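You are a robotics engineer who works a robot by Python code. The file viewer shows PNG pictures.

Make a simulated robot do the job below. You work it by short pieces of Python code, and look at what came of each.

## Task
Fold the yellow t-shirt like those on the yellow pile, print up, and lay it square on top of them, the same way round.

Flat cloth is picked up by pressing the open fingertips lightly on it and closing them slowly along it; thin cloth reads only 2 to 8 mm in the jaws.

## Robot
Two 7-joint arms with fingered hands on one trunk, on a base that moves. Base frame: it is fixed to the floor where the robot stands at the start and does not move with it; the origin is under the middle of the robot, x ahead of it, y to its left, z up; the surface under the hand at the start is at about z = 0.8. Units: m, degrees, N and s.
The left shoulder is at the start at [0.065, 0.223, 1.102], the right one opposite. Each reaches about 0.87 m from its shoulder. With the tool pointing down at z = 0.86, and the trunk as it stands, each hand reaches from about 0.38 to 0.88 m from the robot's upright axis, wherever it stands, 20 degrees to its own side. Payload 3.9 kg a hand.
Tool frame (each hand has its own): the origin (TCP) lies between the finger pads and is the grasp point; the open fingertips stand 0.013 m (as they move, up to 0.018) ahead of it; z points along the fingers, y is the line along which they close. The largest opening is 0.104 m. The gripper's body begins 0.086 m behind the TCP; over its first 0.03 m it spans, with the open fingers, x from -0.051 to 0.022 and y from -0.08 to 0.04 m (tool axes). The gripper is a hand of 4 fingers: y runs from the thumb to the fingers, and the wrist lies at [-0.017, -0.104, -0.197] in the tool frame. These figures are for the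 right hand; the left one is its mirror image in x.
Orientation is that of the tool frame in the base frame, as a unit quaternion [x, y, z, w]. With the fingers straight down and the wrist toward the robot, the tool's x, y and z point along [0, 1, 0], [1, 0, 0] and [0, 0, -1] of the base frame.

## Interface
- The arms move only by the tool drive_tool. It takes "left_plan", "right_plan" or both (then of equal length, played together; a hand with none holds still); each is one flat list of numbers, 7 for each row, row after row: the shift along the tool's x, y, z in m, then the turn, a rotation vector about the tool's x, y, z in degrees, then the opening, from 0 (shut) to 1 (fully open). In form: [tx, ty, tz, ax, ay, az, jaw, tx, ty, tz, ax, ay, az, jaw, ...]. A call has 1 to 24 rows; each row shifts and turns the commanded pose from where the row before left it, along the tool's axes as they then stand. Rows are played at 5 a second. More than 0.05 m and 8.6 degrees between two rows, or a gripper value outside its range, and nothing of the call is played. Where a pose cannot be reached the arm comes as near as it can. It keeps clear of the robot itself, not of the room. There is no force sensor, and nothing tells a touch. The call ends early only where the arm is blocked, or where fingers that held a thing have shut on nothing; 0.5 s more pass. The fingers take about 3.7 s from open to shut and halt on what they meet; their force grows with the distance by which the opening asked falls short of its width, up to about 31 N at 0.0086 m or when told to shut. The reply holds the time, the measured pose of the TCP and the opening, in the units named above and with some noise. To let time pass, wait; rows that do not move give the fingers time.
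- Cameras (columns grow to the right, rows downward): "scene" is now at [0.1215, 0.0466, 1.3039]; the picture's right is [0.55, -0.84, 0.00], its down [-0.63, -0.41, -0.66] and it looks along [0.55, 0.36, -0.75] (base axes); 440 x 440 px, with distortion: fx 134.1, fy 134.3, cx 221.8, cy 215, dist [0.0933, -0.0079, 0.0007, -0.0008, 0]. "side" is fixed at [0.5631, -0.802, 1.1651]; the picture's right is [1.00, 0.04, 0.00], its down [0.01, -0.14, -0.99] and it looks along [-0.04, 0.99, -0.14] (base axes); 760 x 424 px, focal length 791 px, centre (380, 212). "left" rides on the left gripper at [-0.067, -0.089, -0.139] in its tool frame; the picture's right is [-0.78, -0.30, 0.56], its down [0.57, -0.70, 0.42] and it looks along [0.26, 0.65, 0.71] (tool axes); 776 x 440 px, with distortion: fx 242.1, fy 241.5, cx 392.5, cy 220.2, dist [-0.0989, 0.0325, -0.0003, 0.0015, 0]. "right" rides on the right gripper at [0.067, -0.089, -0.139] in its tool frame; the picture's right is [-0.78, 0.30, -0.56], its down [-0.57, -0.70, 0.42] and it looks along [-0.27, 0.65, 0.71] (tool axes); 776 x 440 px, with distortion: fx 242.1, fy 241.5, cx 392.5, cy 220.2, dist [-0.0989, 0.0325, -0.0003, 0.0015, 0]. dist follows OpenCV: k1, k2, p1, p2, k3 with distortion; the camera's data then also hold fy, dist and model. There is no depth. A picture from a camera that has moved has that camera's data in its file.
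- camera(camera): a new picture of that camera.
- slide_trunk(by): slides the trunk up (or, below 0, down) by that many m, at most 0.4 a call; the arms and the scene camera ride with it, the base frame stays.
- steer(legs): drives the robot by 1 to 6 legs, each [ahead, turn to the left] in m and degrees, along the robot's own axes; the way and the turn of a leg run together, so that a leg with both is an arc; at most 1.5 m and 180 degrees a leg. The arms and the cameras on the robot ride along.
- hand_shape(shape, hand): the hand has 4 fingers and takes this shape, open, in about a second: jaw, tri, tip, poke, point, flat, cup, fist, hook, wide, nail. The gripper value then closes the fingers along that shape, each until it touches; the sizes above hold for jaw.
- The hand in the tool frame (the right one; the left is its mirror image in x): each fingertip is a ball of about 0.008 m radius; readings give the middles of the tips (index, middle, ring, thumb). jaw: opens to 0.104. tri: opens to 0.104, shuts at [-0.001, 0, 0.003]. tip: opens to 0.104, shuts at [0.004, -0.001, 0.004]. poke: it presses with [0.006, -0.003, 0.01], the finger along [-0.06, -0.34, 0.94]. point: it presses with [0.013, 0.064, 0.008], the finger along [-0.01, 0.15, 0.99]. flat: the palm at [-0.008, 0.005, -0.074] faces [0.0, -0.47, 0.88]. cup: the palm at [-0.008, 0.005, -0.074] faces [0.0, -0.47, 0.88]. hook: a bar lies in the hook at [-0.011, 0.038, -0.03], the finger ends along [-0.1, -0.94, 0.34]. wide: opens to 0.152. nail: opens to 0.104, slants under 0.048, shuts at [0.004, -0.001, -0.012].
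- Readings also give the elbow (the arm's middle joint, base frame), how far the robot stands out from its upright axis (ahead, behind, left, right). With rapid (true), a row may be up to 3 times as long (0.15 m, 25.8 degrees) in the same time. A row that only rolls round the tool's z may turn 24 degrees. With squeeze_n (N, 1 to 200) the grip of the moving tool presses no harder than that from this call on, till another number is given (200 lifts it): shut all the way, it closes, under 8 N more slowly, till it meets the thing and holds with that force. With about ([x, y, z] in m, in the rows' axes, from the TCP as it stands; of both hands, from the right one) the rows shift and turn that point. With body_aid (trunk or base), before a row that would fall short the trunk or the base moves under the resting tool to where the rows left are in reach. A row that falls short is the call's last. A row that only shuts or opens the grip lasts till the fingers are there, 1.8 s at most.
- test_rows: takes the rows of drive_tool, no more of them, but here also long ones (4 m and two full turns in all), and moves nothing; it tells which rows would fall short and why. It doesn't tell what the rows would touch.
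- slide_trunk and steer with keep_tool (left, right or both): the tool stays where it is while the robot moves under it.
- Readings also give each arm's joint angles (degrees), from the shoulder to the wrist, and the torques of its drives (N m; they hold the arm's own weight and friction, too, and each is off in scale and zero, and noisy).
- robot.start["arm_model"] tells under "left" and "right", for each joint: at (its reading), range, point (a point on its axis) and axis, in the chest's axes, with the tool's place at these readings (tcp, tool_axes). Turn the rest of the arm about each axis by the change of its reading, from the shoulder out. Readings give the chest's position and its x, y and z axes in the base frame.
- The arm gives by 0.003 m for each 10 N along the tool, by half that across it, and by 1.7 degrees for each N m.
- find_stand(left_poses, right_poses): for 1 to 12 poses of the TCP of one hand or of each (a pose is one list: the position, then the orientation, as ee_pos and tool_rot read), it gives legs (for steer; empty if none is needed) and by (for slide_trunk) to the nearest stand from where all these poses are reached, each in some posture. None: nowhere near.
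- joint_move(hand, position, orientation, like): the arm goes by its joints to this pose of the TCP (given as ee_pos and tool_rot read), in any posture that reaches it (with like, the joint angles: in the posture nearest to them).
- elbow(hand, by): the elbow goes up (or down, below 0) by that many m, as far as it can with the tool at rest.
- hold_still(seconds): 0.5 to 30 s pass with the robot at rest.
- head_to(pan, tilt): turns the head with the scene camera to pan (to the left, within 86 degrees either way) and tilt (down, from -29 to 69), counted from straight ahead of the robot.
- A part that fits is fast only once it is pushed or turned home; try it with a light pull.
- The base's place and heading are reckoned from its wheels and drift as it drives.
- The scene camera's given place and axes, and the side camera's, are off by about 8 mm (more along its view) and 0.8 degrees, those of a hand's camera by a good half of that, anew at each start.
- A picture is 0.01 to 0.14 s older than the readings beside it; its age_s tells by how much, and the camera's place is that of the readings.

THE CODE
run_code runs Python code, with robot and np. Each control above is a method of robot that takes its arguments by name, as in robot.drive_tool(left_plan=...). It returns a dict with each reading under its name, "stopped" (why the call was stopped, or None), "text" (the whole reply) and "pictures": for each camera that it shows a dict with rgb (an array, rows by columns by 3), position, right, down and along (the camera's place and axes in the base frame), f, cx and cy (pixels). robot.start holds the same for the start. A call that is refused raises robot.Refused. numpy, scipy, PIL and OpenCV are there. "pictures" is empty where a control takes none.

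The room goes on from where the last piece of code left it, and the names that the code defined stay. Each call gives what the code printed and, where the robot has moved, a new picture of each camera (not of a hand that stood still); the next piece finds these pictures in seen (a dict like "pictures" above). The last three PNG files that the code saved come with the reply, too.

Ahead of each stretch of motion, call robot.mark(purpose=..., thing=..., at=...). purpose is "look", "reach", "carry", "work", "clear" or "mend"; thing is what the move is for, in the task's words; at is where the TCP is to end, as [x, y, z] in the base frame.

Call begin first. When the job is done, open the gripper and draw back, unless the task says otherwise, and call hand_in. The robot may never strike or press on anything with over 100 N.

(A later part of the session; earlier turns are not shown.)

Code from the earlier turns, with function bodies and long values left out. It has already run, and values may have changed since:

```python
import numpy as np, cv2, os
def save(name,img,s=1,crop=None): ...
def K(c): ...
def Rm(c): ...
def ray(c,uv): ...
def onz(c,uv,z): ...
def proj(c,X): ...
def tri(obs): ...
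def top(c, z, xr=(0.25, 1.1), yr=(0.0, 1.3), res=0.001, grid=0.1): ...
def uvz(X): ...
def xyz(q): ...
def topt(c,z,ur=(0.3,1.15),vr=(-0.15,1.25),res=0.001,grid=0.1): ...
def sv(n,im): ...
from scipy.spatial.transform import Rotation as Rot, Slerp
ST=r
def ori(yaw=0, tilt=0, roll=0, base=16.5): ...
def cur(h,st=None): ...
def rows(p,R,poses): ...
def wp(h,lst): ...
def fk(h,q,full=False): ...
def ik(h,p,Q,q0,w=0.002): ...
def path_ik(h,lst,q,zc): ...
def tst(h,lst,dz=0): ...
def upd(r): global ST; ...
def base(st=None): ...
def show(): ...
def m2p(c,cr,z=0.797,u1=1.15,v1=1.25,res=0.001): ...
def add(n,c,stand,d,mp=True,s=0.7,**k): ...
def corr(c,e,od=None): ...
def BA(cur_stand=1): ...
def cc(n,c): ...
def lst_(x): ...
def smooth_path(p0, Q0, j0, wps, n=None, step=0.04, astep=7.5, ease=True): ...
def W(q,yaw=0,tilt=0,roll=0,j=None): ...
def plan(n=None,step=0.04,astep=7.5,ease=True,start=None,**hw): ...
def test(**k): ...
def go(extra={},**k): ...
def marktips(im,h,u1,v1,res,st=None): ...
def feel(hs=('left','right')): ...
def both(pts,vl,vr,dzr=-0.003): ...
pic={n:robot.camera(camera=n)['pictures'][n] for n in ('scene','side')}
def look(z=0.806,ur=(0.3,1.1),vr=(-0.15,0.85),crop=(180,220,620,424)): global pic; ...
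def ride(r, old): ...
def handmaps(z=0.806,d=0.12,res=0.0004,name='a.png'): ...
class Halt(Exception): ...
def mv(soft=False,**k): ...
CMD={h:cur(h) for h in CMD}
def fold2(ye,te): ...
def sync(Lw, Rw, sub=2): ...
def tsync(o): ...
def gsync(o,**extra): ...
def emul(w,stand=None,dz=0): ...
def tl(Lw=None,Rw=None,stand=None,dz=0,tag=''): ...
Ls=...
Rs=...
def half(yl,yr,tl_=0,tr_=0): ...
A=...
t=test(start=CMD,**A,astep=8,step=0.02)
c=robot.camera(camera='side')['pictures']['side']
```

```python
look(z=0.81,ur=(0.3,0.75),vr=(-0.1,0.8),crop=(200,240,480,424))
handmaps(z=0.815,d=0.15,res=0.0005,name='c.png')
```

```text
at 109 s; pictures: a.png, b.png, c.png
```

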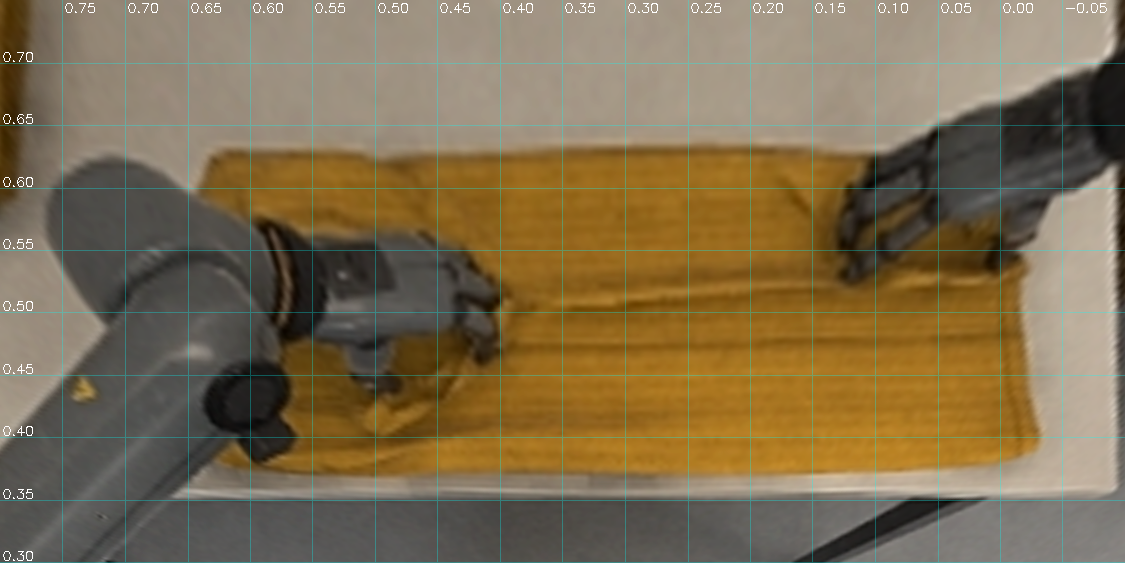

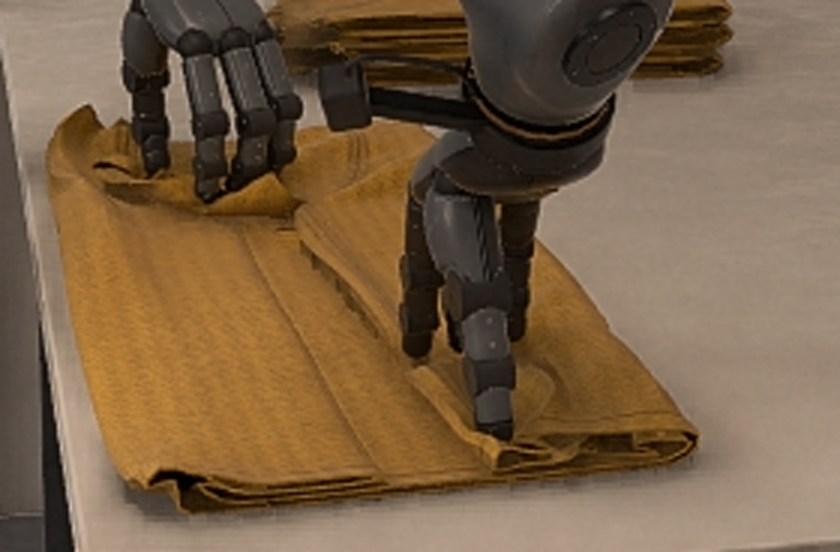

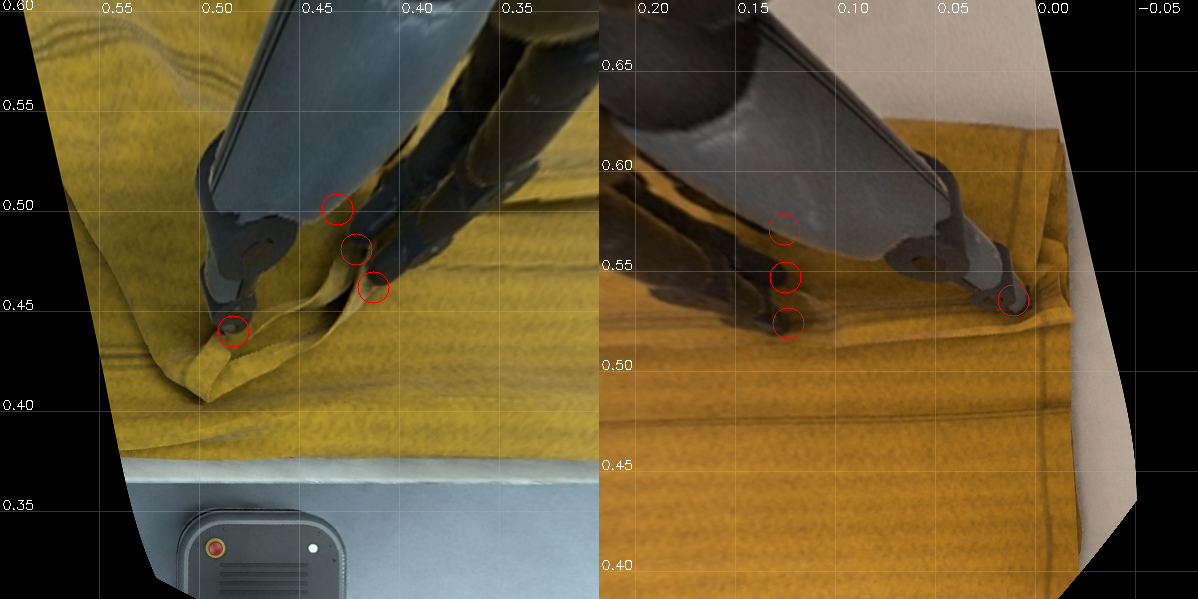

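```python
Lw=[W((0.425,0.44,0.828),-65),W((0.425,0.45,0.86),-68),W((0.455,0.575,0.868),-85,j=0.4),W((0.452,0.60,0.855),-90,j=0.35)]
Rw=[W((0.55,0.068,0.826),90,1.5),W((0.56,0.06,0.85),90,1.5),W((0.60,0.02,0.88),90,3,j=0.7),W((0.603,0.012,0.88),90,3,j=0.62)]
o=sync(Lw,Rw,sub=[4,2,5,2])
if tsync(o):
    gsync(o); feel()
    look(z=0.81,ur=(0.3,0.75),vr=(-0.1,0.8),crop=(200,240,480,424))
    handmaps(z=0.815,d=0.15,res=0.0005,name='c.png')
```

```text
13 ['every row is in reach']
l z 0.8559 dev [ 0.3 -0.5  0.9] rot [-0.3  0.2 -0.2] w 0.0352 tipz [3.8 5.  1.2 2.9] tipy [ 25.6  26.5  26.8 -22.6] tq [4.5, 5.33, 6.34, 4.92, -0.03, 0.23, -0.11]
r z 0.8787 dev [-0.6  0.3 -1.3] rot [ 0.1 -0.3  0.2] w 0.0646 tipz [4.4 4.1 0.2 3.1] tipy [ 41.8  40.8  39.5 -37.7] tq [14.03, 10.08, 9.84, 4.09, 0.15, 0.4, -0.07]
at 112 s; pictures: scene, right, left, side, a.png, b.png, c.png
```

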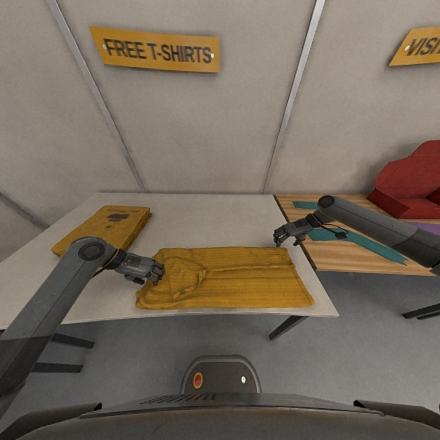

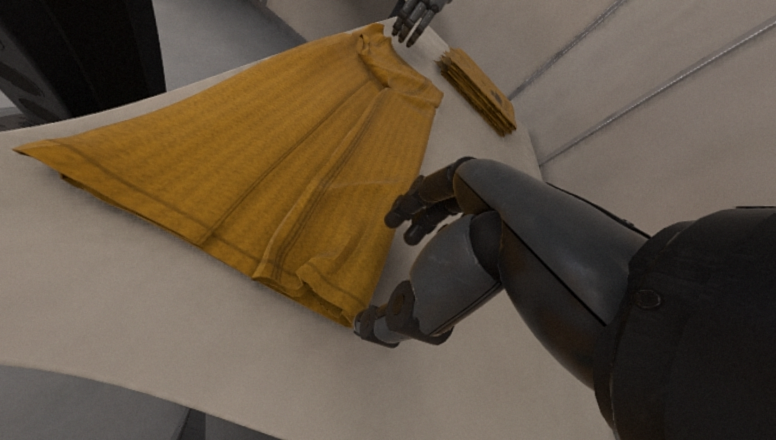

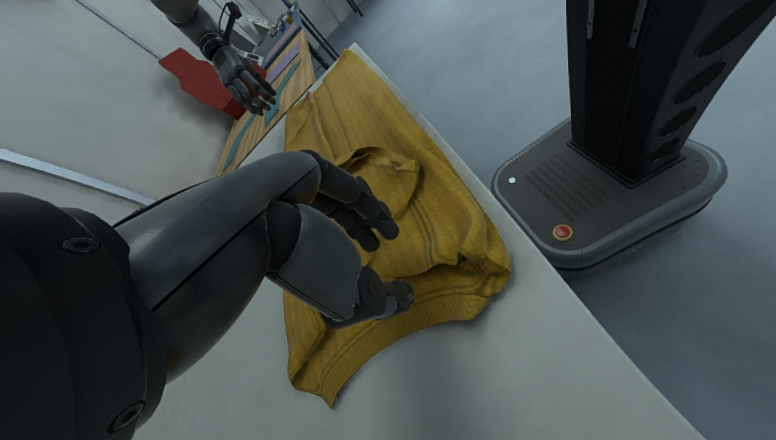

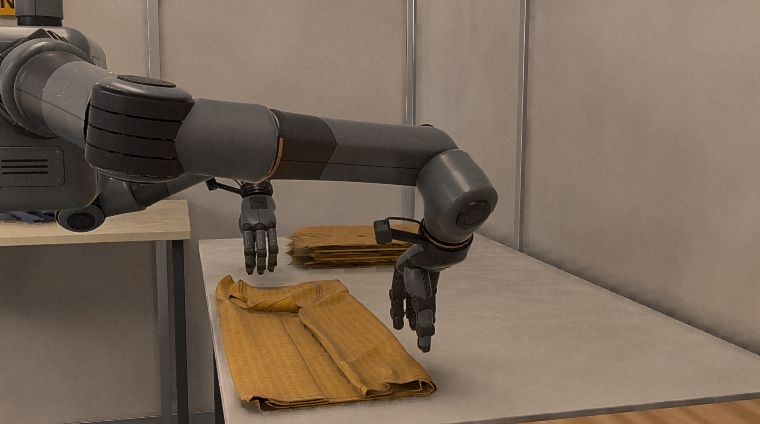

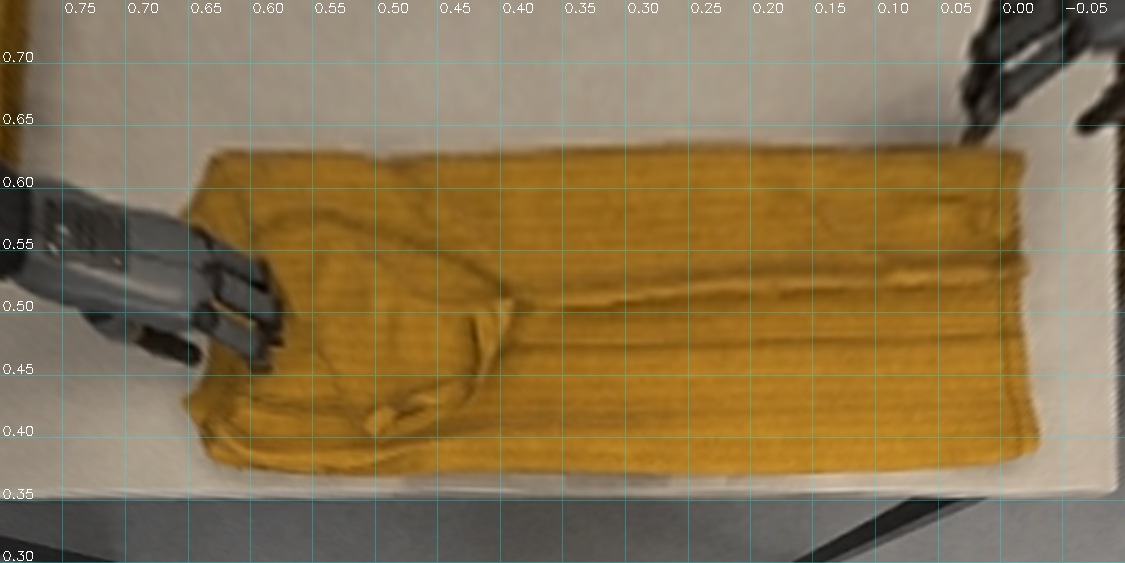

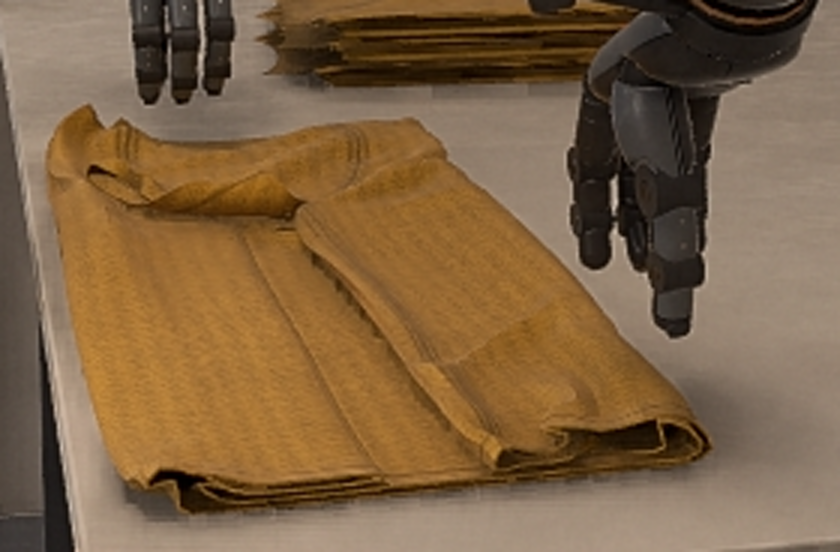

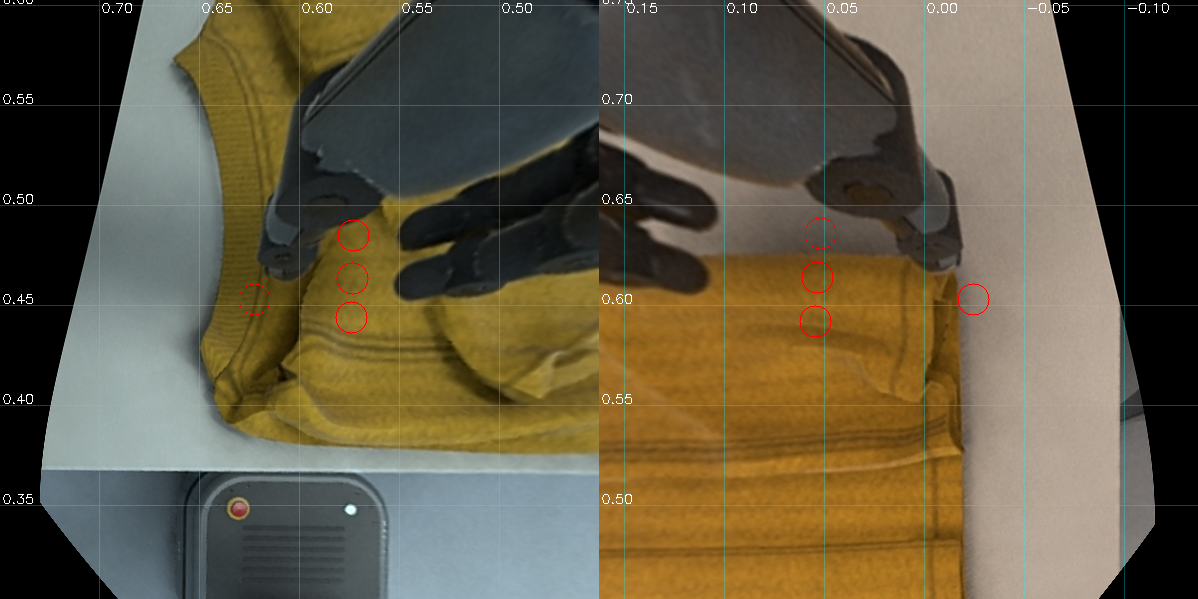

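```python
save('a.png',seen['left']['rgb'],5,(320,130,540,350))
save('b.png',pic['side']['rgb'],10,(205,262,355,330))
save('c.png',seen['right']['rgb'],8,(330,5,470,115))
print(uvz(tri([(cc('side',pic['side']),(229.5,274.5)),(cc('left',seen['left']),(461,256))])[0]))
```

```text
[0.4078 0.6168 0.8373]
at 112 s; pictures: a.png, b.png, c.png
```

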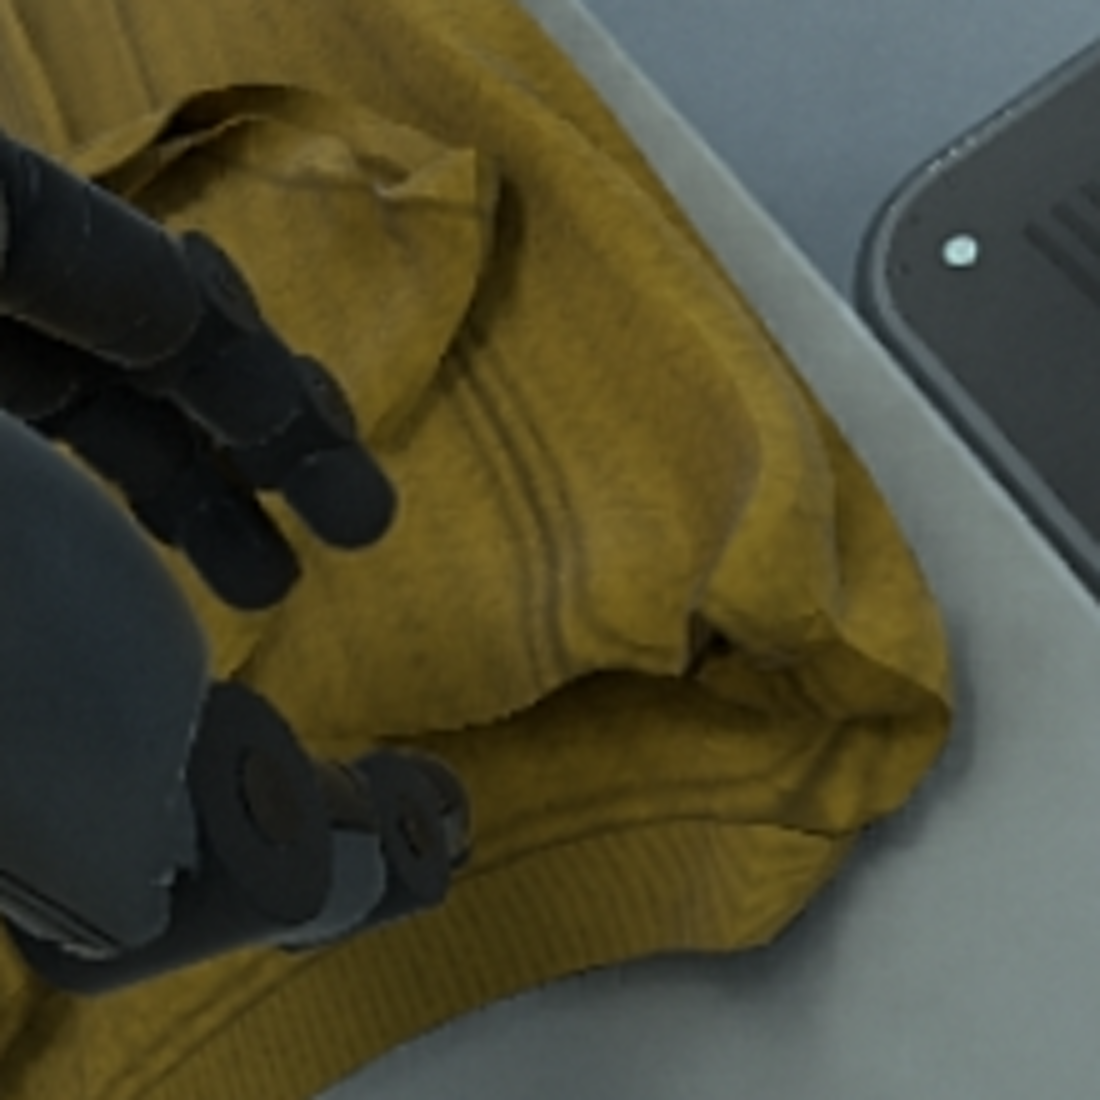

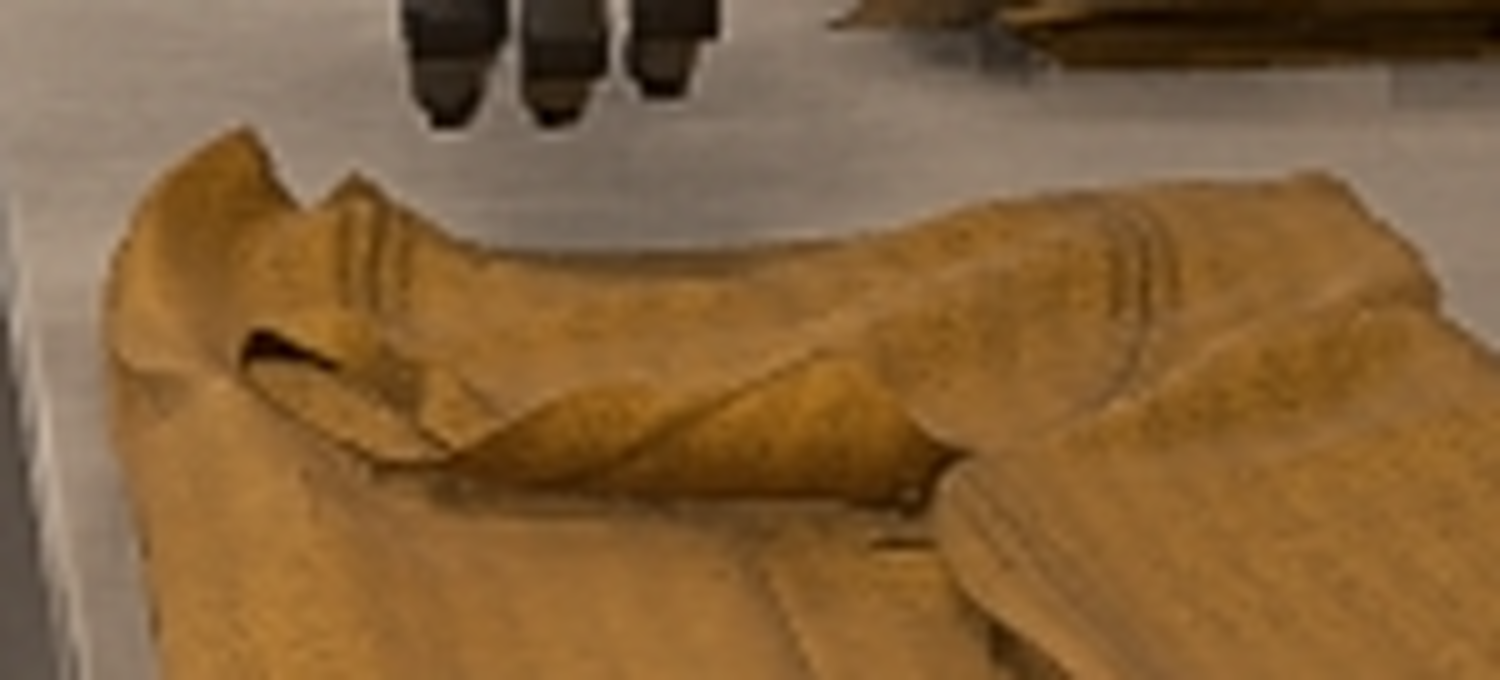

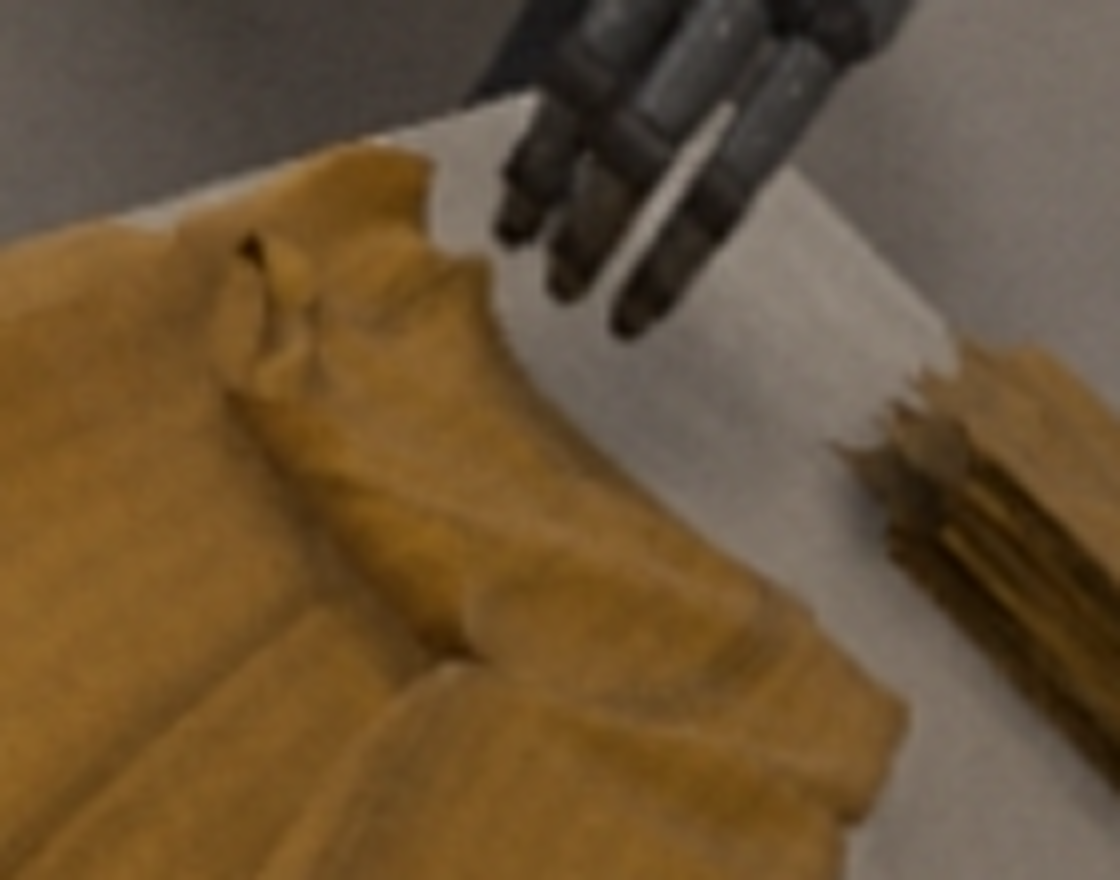

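```python
robot.mark(purpose="mend",thing="yellow t-shirt, flatten the near shoulder fold",at=lst_(xyz([0.378,0.588,0.823])))
Lw=[W((0.432,0.588,0.840),-90,j=0.3),W((0.405,0.588,0.835),-90),W((0.378,0.588,0.823),-90),W((0.378,0.588,0.823),-90),W((0.385,0.585,0.86),-90)]
o=sync(Lw,None,sub=[3,3,4,1,3])
if tsync(o):
    gsync(o); feel(['left'])
    look(z=0.81,ur=(0.3,0.75),vr=(-0.1,0.8),crop=(200,240,480,424))
    save('c.png',robot.camera(camera='left')['pictures']['left']['rgb'],4,(250,130,540,400))
```

```text
14 ['every row is in reach']
l z 0.8607 dev [ 0.2 -1.3  0.7] rot [-0.1  0.2 -0.3] w 0.0306 tipz [4.3 4.3 0.8 2.7] tipy [ 23.2  22.5  23.  -23.7] tq [3.03, 5.61, 4.84, 5.03, -0.06, 0.23, 0.01]
at 115 s; pictures: scene, left, side, a.png, b.png, c.png
```

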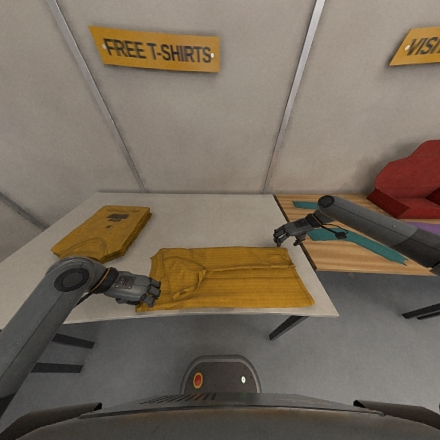

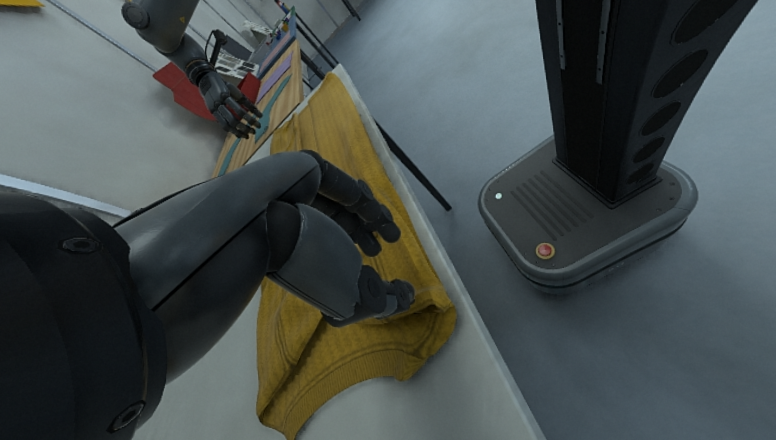

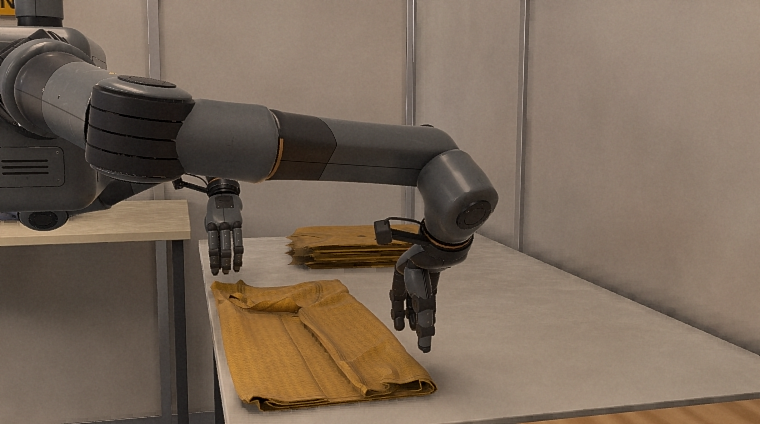

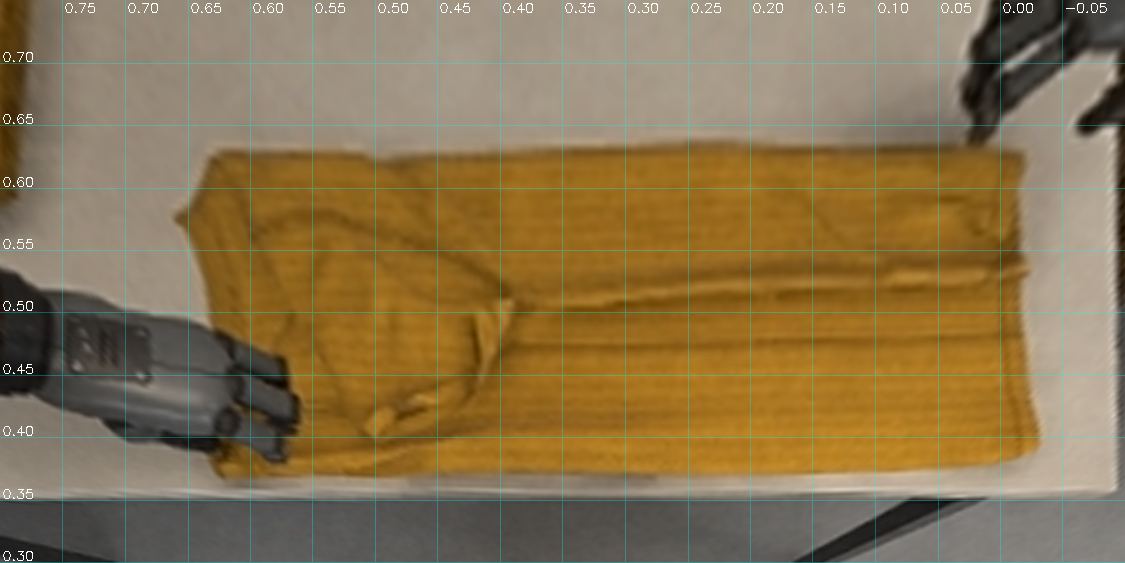

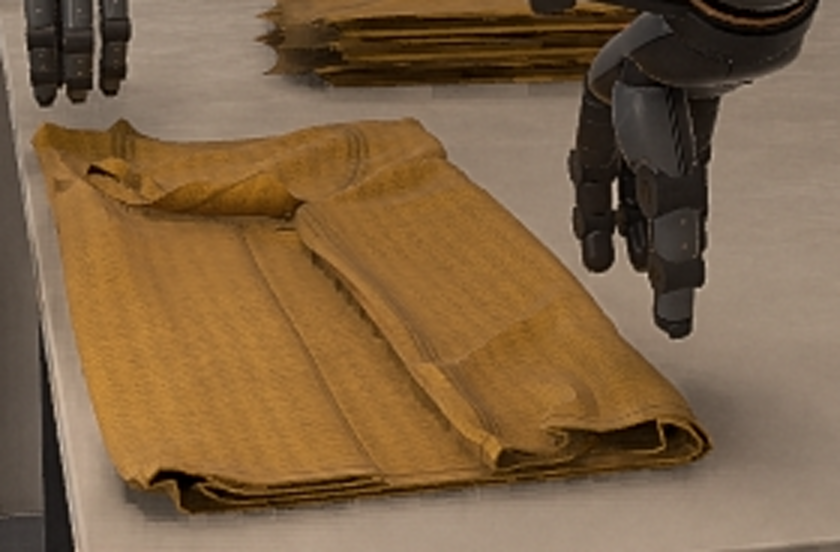

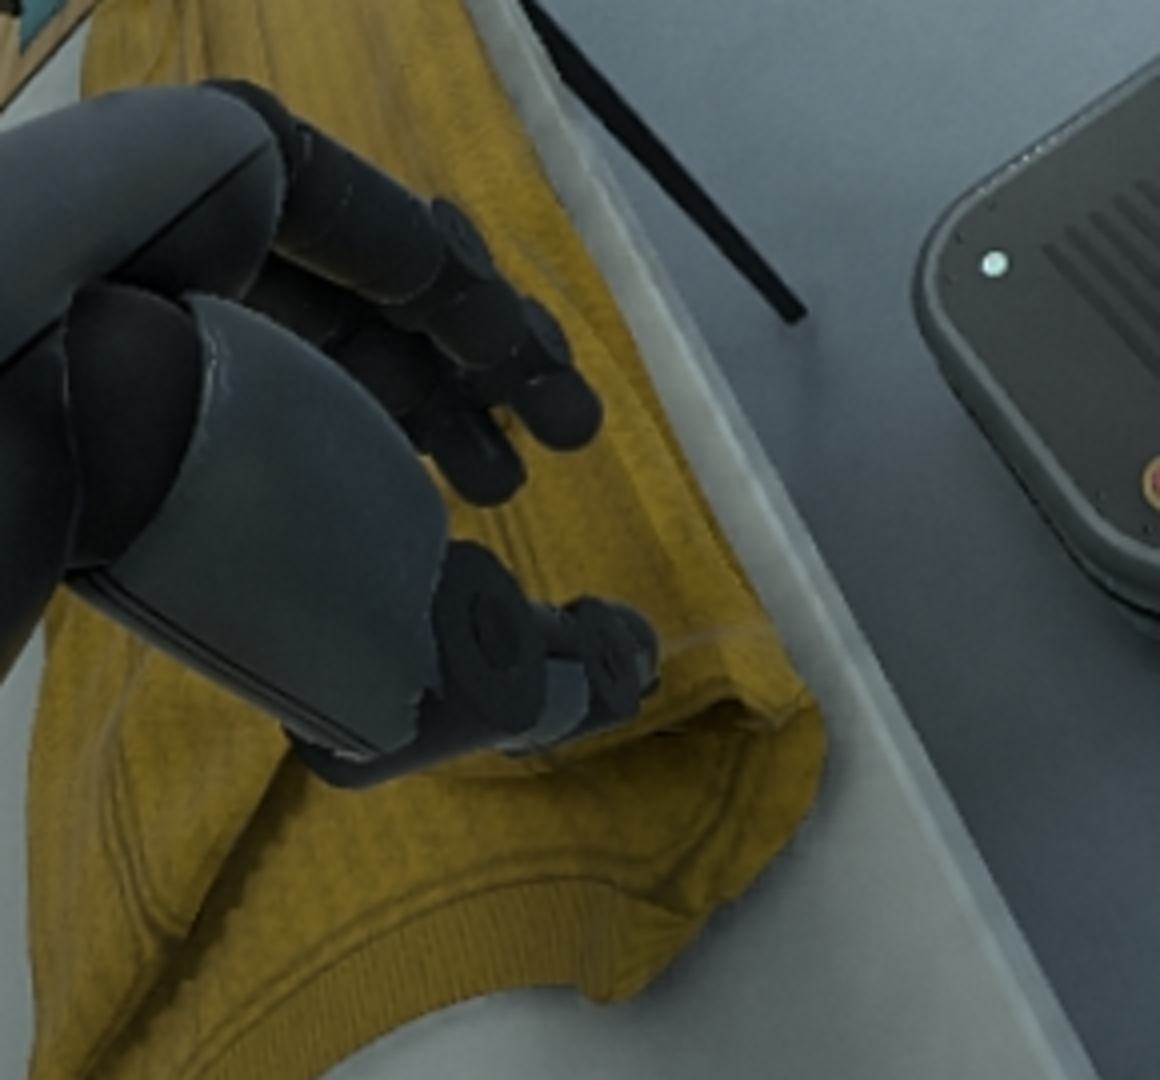

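```python
def half(yl,yr,tle,tre,H,bow,pre):
    Lw=pre+[W((0.405,0.01,0.86),yl),W((0.405,0.01,0.82),yl)];Rw=[W((0.605,0.01,0.875),yr)]*(len(pre)+1)+[W((0.605,0.01,0.82),yr)]
    for s in np.linspace(0,1,11)[1:]:
        a=np.pi*s; v=0.315-0.305*np.cos(a); z=0.82+0.025*s+H*np.sin(a); b=bow*np.sin(a)
        Lw.append(W((0.405+b,v,z),yl,tle*s)); Rw.append(W((0.605+b,v,z),yr,tre*s))
    return Lw,Rw
pre=[W((0.43,0.45,0.87),-90),W((0.44,0.3,0.87),-90),W((0.43,0.15,0.87),-90)]
for st in (None,(0.03,0.317,0),(0.0,0.317,0)):
  for dz in (0,0.08,-0.08):
    for H in (0.22,):
        tl(*half(-90,90,0,20,H,0,pre),stand=st,dz=dz,tag=str((st,dz,H)))
```

```text
(None, 0, 0.22) ['left hand would fall short: row 10, 11, 12, 13, 14, 15 (row 10: joint 4, 6 at its end (1 is at the shoulder); short by 0.022 m and 0.0 degrees', 'right hand would fall short: row 15 (row 15: the arm would meet the other arm; short by 0.033 m and 1.0 degrees']
(None, 0.08, 0.22) ['left hand would fall short: row 11, 12, 13, 14, 15 (row 11: joint 4, 6 at its end (1 is at the shoulder); short by 0.092 m and 0.0 degrees', "right hand would fall short: row 15 (row 15: the arm would meet the robot's body; short by 0.017 m and 1.0 degrees; the last pose is in reach with the trunk moved by -0.15 m"]
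(None, -0.08, 0.22) ['left hand would fall short: row 2, 3, 4, 5, 6, 7, 8, 9 (row 2: joint 1, 2 at its end (1 is at the shoulder); short by 0.037 m and 0.0 degrees']
((0.03, 0.317, 0), 0, 0.22) ['right hand would fall short: row 15 (row 15: the arm is stretched; short by 0.021 m and 1.0 degrees; the last pose is in reach with the trunk moved by -0.05 m']
((0.03, 0.317, 0), 0.08, 0.22) ['right hand would fall short: row 14, 15 (row 14: the arm is stretched; short by 0.011 m and 0.0 degrees; the last pose is in reach with the trunk moved by -0.15 m']
((0.03, 0.317, 0), -0.08, 0.22) ['every row is in reach']
((0.0, 0.317, 0), 0, 0.22) ["right hand would fall short: row 14, 15 (row 14: the arm would meet the robot's body; short by 0.014 m and 0.0 degrees; the last pose is in reach with the trunk moved by -0.15 m"]
((0.0, 0.317, 0), 0.08, 0.22) ['right hand would fall short: row 14, 15 (row 14: the arm is stretched; short by 0.055 m and 1.0 degrees; the last pose is in reach with the trunk moved by -0.25 m']
((0.0, 0.317, 0), -0.08, 0.22) ['right hand would fall short: row 15 (row 15: the arm is stretched; short by 0.03 m and 1.0 degrees; the last pose is in reach with the trunk moved by -0.1 m']
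at 115 s; pictures: scene, side
```

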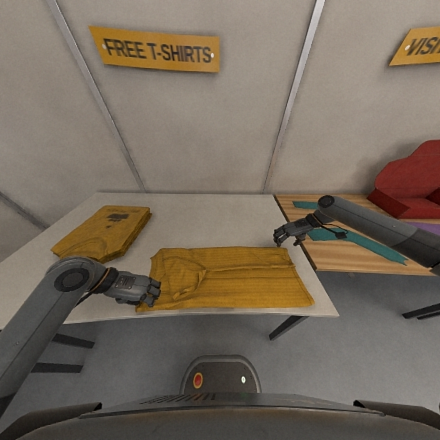

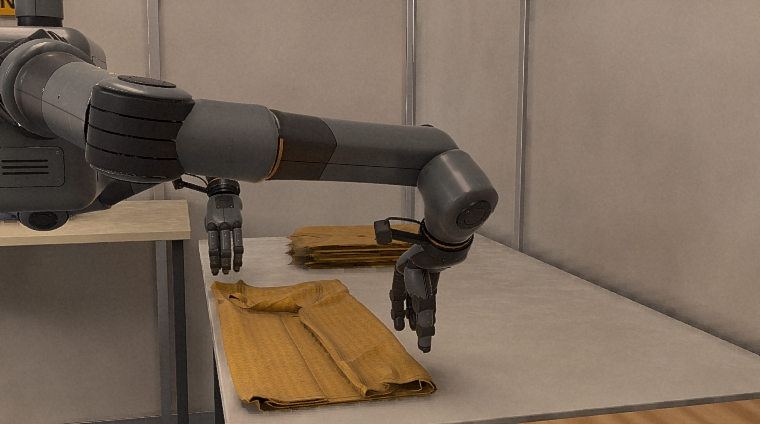

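```python
for st,dz in (((0.03,0.317,0),0),((0.04,0.317,0),0),((0.03,0.317,0),-0.05),((0.03,0.317,0),-0.08),((0.02,0.317,0),-0.07)):
    for H,tre in ((0.22,32),(0.26,32)):
        tl(*half(-90,90,0,tre,H,0,pre),stand=st,dz=dz,tag=str((st,dz,H,tre)))
```

```text
((0.03, 0.317, 0), 0, 0.22, 32) ["right hand would fall short: row 15 (row 15: the arm would meet the robot's body; short by 0.015 m and 1.0 degrees; the last pose is in reach with the trunk moved by -0.05 m"]
((0.03, 0.317, 0), 0, 0.26, 32) ['right hand would fall short: row 15 (row 15: the arm is stretched; short by 0.016 m and 1.0 degrees; the last pose is in reach with the trunk moved by -0.05 m']
((0.04, 0.317, 0), 0, 0.22, 32) ['left hand would fall short: row 11, 12 (row 11: joint 4, 6 at its end (1 is at the shoulder); short by 0.023 m and 0.0 degrees']
((0.04, 0.317, 0), 0, 0.26, 32) ['every row is in reach']
((0.03, 0.317, 0), -0.05, 0.22, 32) ['every row is in reach']
((0.03, 0.317, 0), -0.05, 0.26, 32) ['every row is in reach']
((0.03, 0.317, 0), -0.08, 0.22, 32) ['every row is in reach']
((0.03, 0.317, 0), -0.08, 0.26, 32) ['every row is in reach']
((0.02, 0.317, 0), -0.07, 0.22, 32) ['every row is in reach']
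((0.02, 0.317, 0), -0.07, 0.26, 32) ['every row is in reach']
at 115 s; pictures: scene, side
```

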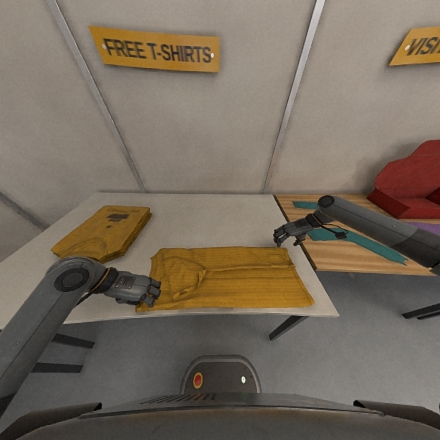

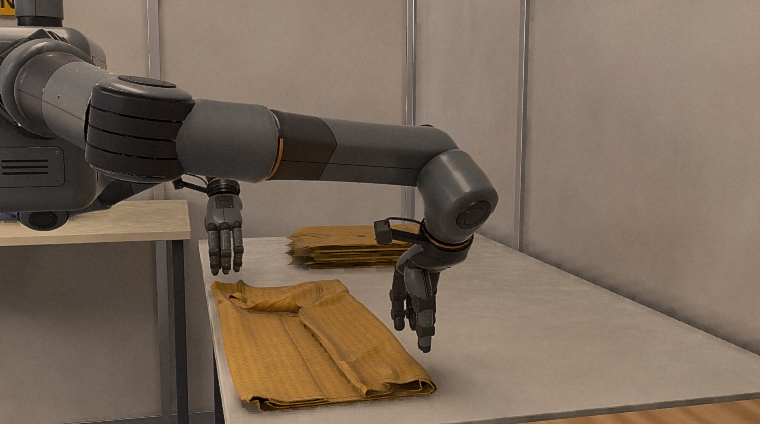

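```python
robot.mark(purpose="reach",thing="yellow t-shirt, both hem corners",at=lst_(xyz([0.423,0.006,0.816])))
A=dict(left=[W((0.44,0.45,0.89),-90,j=0.4),W((0.465,0.25,0.92),-90,j=0.5),W((0.465,0.015,0.93),-90,-3,j=0.58)],right=[W((0.64,0.008,0.93),90,4,j=0.58)])
t=test(start=CMD,**A)
if 'every row' in t['text']:
    mv(**A)
    old=ST; r=upd(robot.steer(legs=[[-0.042,0]])); ride(r,old)
    old=ST; r=upd(robot.slide_trunk(by=-0.07)); ride(r,old)
    feel(); show()
    handmaps(z=0.81,d=0.12,name='c.png')
```

```text
17 rows: ['every row is in reach']
l z 0.8627 dev [-0.3 -1.2  2.6] rot [-0.3  0.   0.2] w 0.0598 tipz [4.2 3.6 1.4 3. ] tipy [ 37.4  37.9  37.8 -38.2] tq [12.06, -2.48, 8.83, 3.48, -0.98, 0.75, -0.07]
r z 0.8600 dev [-0.6 -0.4 -0.2] rot [ 0.2 -0.4  0.1] w 0.0612 tipz [3.9 3.8 0.  3.2] tipy [ 38.7  38.8  37.5 -39.2] tq [14.57, 9.75, 9.49, 4.24, 0.17, 0.65, -0.14]
left uvz [0.4214 0.0138 0.8627] yaw,tilt,roll [-90.3  -2.7   0. ] w 0.0598 q [67.3, -1.1, -65.7, 86.5, 60.4, -66.5, 3.5]
right uvz [0.596  0.0073 0.86  ] yaw,tilt,roll [89.9  3.8 -0.4] w 0.0612 q [45.9, 70.4, -41.4, 84.2, 119.4, -78.6, -74.4]
base (array([0.034, 0.319]), -0.5) chest [-0.0602, 0.3147, 1.122] t 121.9
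at 122 s; pictures: scene, right, left, side, c.png
```

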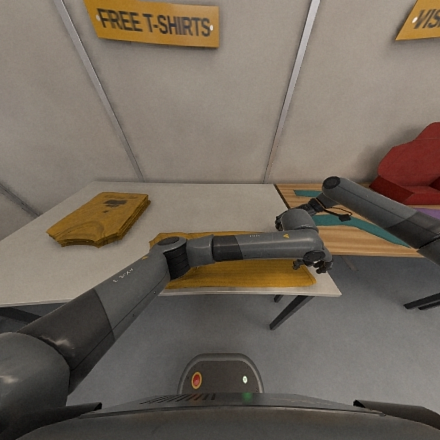

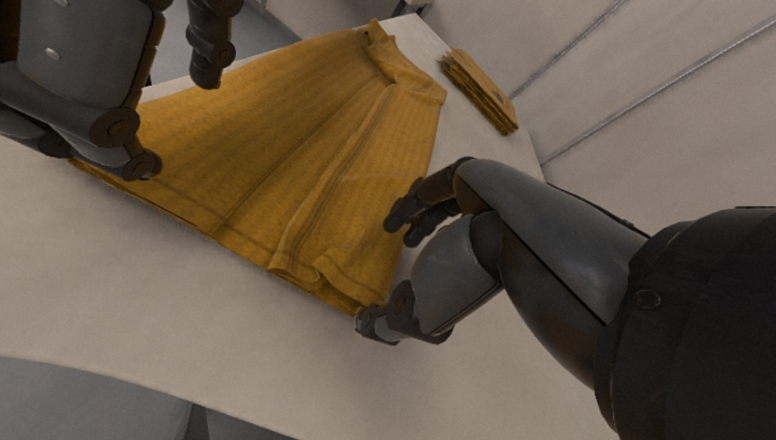

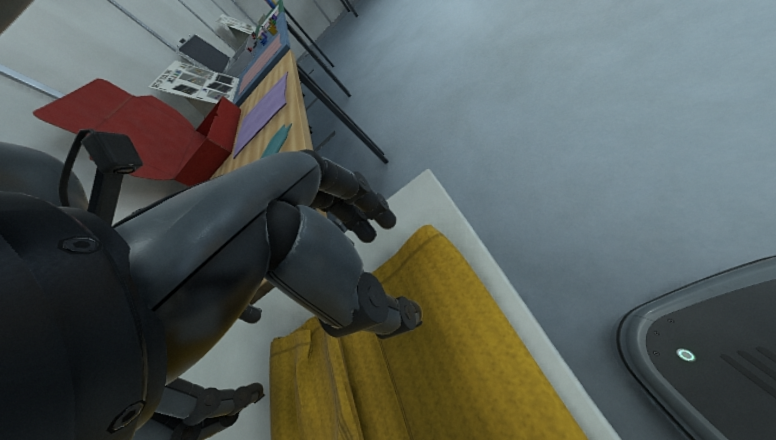

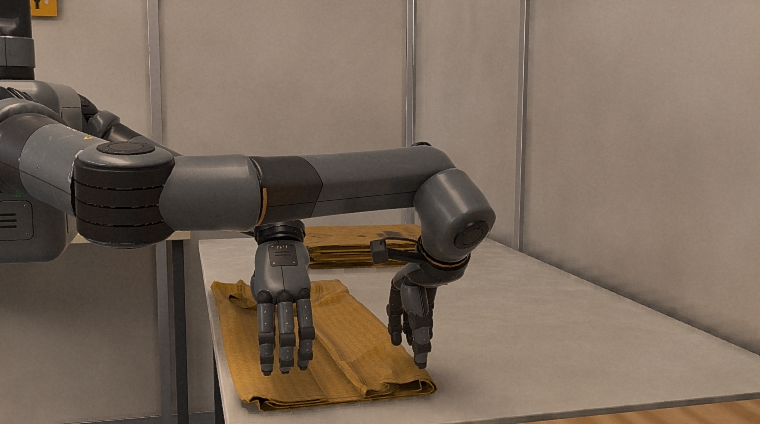

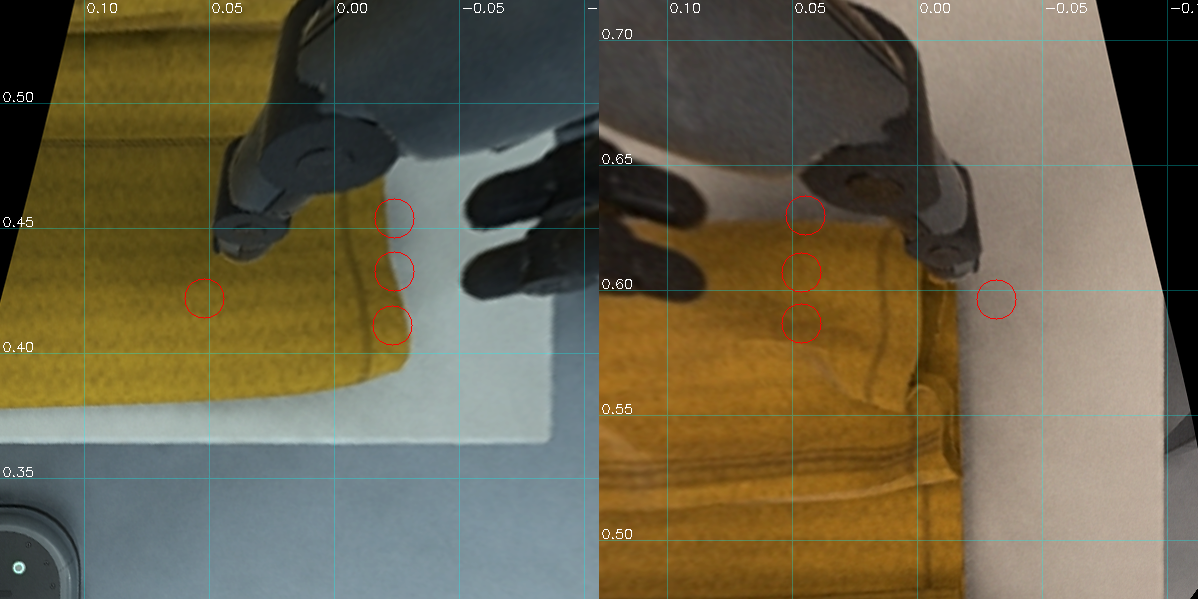

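```python
CMD={h:cur(h) for h in CMD}
def arc3(H,tle,tre,ve=0.625,n=12,ul=0.425,ur=0.597,s0=0,s1=1,sp=0.0):
    Lw=[];Rw=[]
    for s in np.linspace(s0,s1,n+1)[1:]:
        a=np.pi*s; c=(ve+0.01)/2; v=c-(ve-c)*np.cos(a); z=0.816+0.034*s+H*np.sin(a); k=min(1,s*4)
        Lw.append(W((ul-sp*k-0.008*s,v,z),-90,-3+(tle+3)*s)); Rw.append(W((ur+sp*k,v,z-0.002),90,15+(tre-15)*s))
    return Lw,Rw
for H,tle,tre in ((0.26,0,15),(0.26,15,15),(0.26,0,25),(0.26,15,25)):
    Lw,Rw=arc3(H,tle,tre); tl([W((0.425,0.008,0.816),-90,-3)]+Lw,[W((0.597,0.012,0.814),90,15)]+Rw,tag=str((H,tle,tre)))
mv(left=[W((0.425,0.008,0.824),-90,-3)],right=[W((0.597,0.012,0.823),90,4.5)],n=5); feel()
def press(tg,z0,want=0.002,zmin=0.806,dz=0.002):
    # lower each hand until it lags its aim by `want`
    b={h:cur(h)[0][2]-CMD[h][0][2] for h in tg}; done={}
    for i in range(14):
        k={}
        for h in tg:
            lag=cur(h)[0][2]-CMD[h][0][2]-b[h]
            if lag>=want*0.7 or CMD[h][0][2]<=zmin: done[h]=(round(cur(h)[0][2],4),round(lag,4)); continue
            k[h]=[(CMD[h][0]-[0,0,dz],CMD[h][1],None)]
        if not k: break
        mv(n=1,**k)
    print(done); feel()
press(('left','right'),None)
```

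```text
(0.26, 0, 15) ['every row is in reach']
(0.26, 15, 15) ['every row is in reach']
(0.26, 0, 25) ['every row is in reach']
(0.26, 15, 25) ['every row is in reach']
l z 0.8222 dev [ 0.3  0.7 -1.8] rot [ 0. -0.  0.] w 0.0598 tipz [4.2 3.6 1.4 3. ] tipy [ 37.4  37.9  37.8 -38.2] tq [12.8, -2.0, 9.01, 3.61, -0.92, 0.6, -0.05]
r z 0.8227 dev [ 0.1  0.  -0.3] rot [0.1 0.3 0.1] w 0.0612 tipz [3.9 3.8 0.  3.2] tipy [ 38.7  38.8  37.5 -39.2] tq [15.51, 9.89, 9.81, 4.34, 0.15, 0.53, -0.19]
{'left': (np.float64(0.8148), np.float64(0.0026)), 'right': (np.float64(0.8155), np.float64(0.0028))}
l z 0.8148 dev [-0.3 -0.1  0.8] rot [-0.   0.1  0. ] w 0.0607 tipz [4.2 3.6 1.4 2.8] tipy [ 37.4  37.9  37.8 -39.1] tq [12.27, -0.76, 7.91, 2.56, -0.75, 0.36, -0.04]
r z 0.8155 dev [0.8 0.5 2.5] rot [0.2 0.1 0. ] w 0.0616 tipz [3.9 3.8 0.  3.2] tipy [ 38.7  38.8  37.5 -39.2] tq [12.78, 9.29, 7.25, 4.51, -0.16, 0.45, -0.11]
at 126 s; pictures: scene, right, left, side
```

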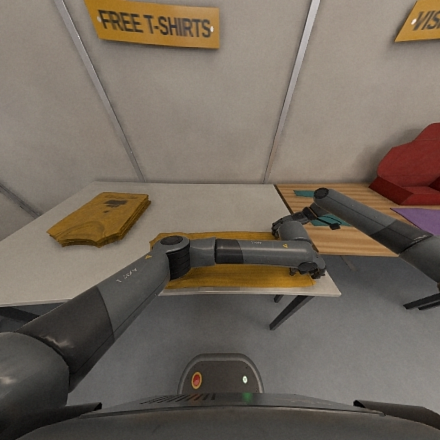

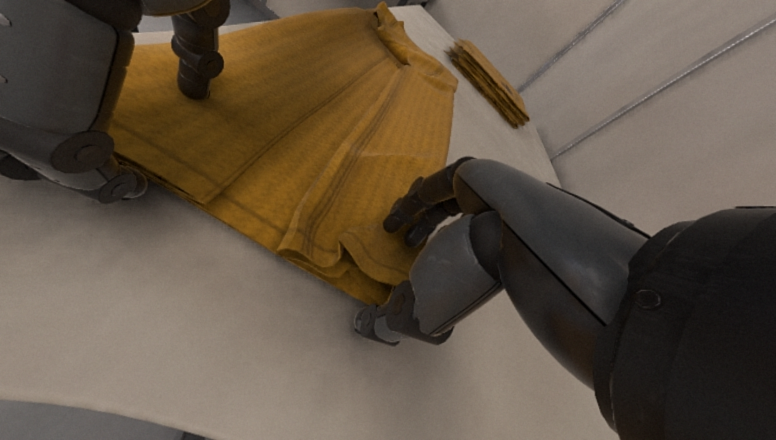

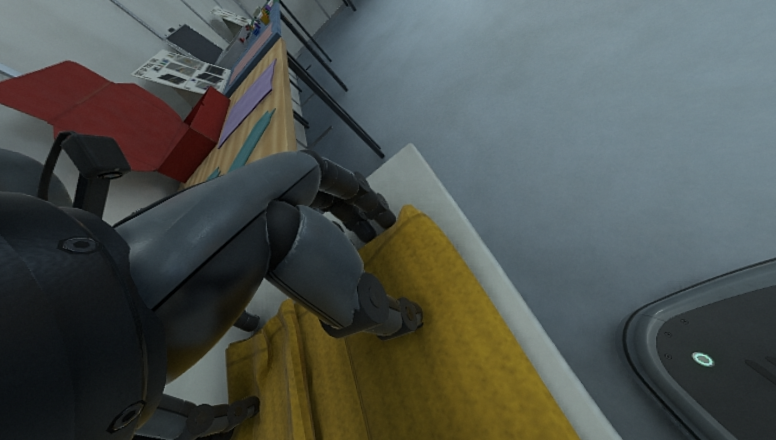

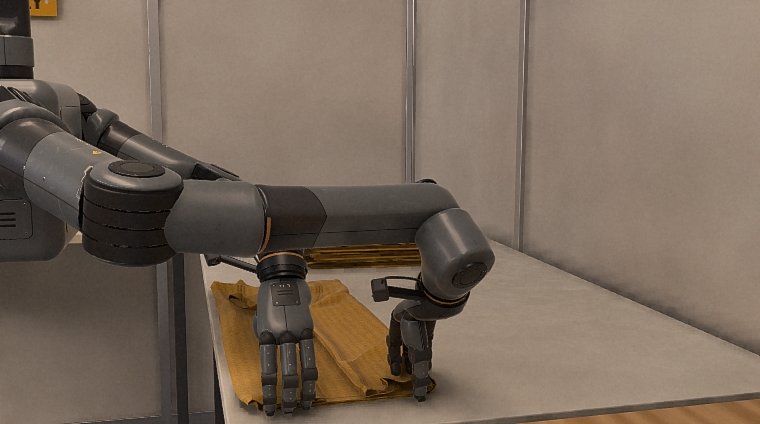

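```python
zl,zr=CMD['left'][0][2],CMD['right'][0][2]
o=sync([W((0.425,0.008,zl),-90,-3,j=0.3),W((0.425,0.008,zl-0.001),-90,-2,j=0.0)],[W((0.597,0.012,zr),90,8,j=0.3),W((0.597,0.012,zr),90,14,j=0.0)],sub=[7,8])
gsync(o); feel()
c=robot.camera(camera='side')['pictures']['side']; save('b.png',c['rgb'],5,(210,270,470,424))
```

```text
l z 0.8141 dev [-0.4  0.   1.1] rot [-0.2  0.  -0.1] w 0.0108 tipz [3.4 3.5 0.5 0.3] tipy [13.7 12.6  9.1 -5.8] tq [11.79, -1.67, 7.22, 2.74, -0.71, 0.21, -0.05]
r z 0.8143 dev [-0.3  0.8  1.3] rot [ 0.   0.2 -0.2] w 0.0113 tipz [ 3.7  3.   1.5 -0.6] tipy [14.  13.3  9.3 -4.1] tq [13.69, 9.84, 7.82, 4.74, 0.03, 0.49, -0.17]
at 130 s; pictures: scene, right, left, side, b.png
```

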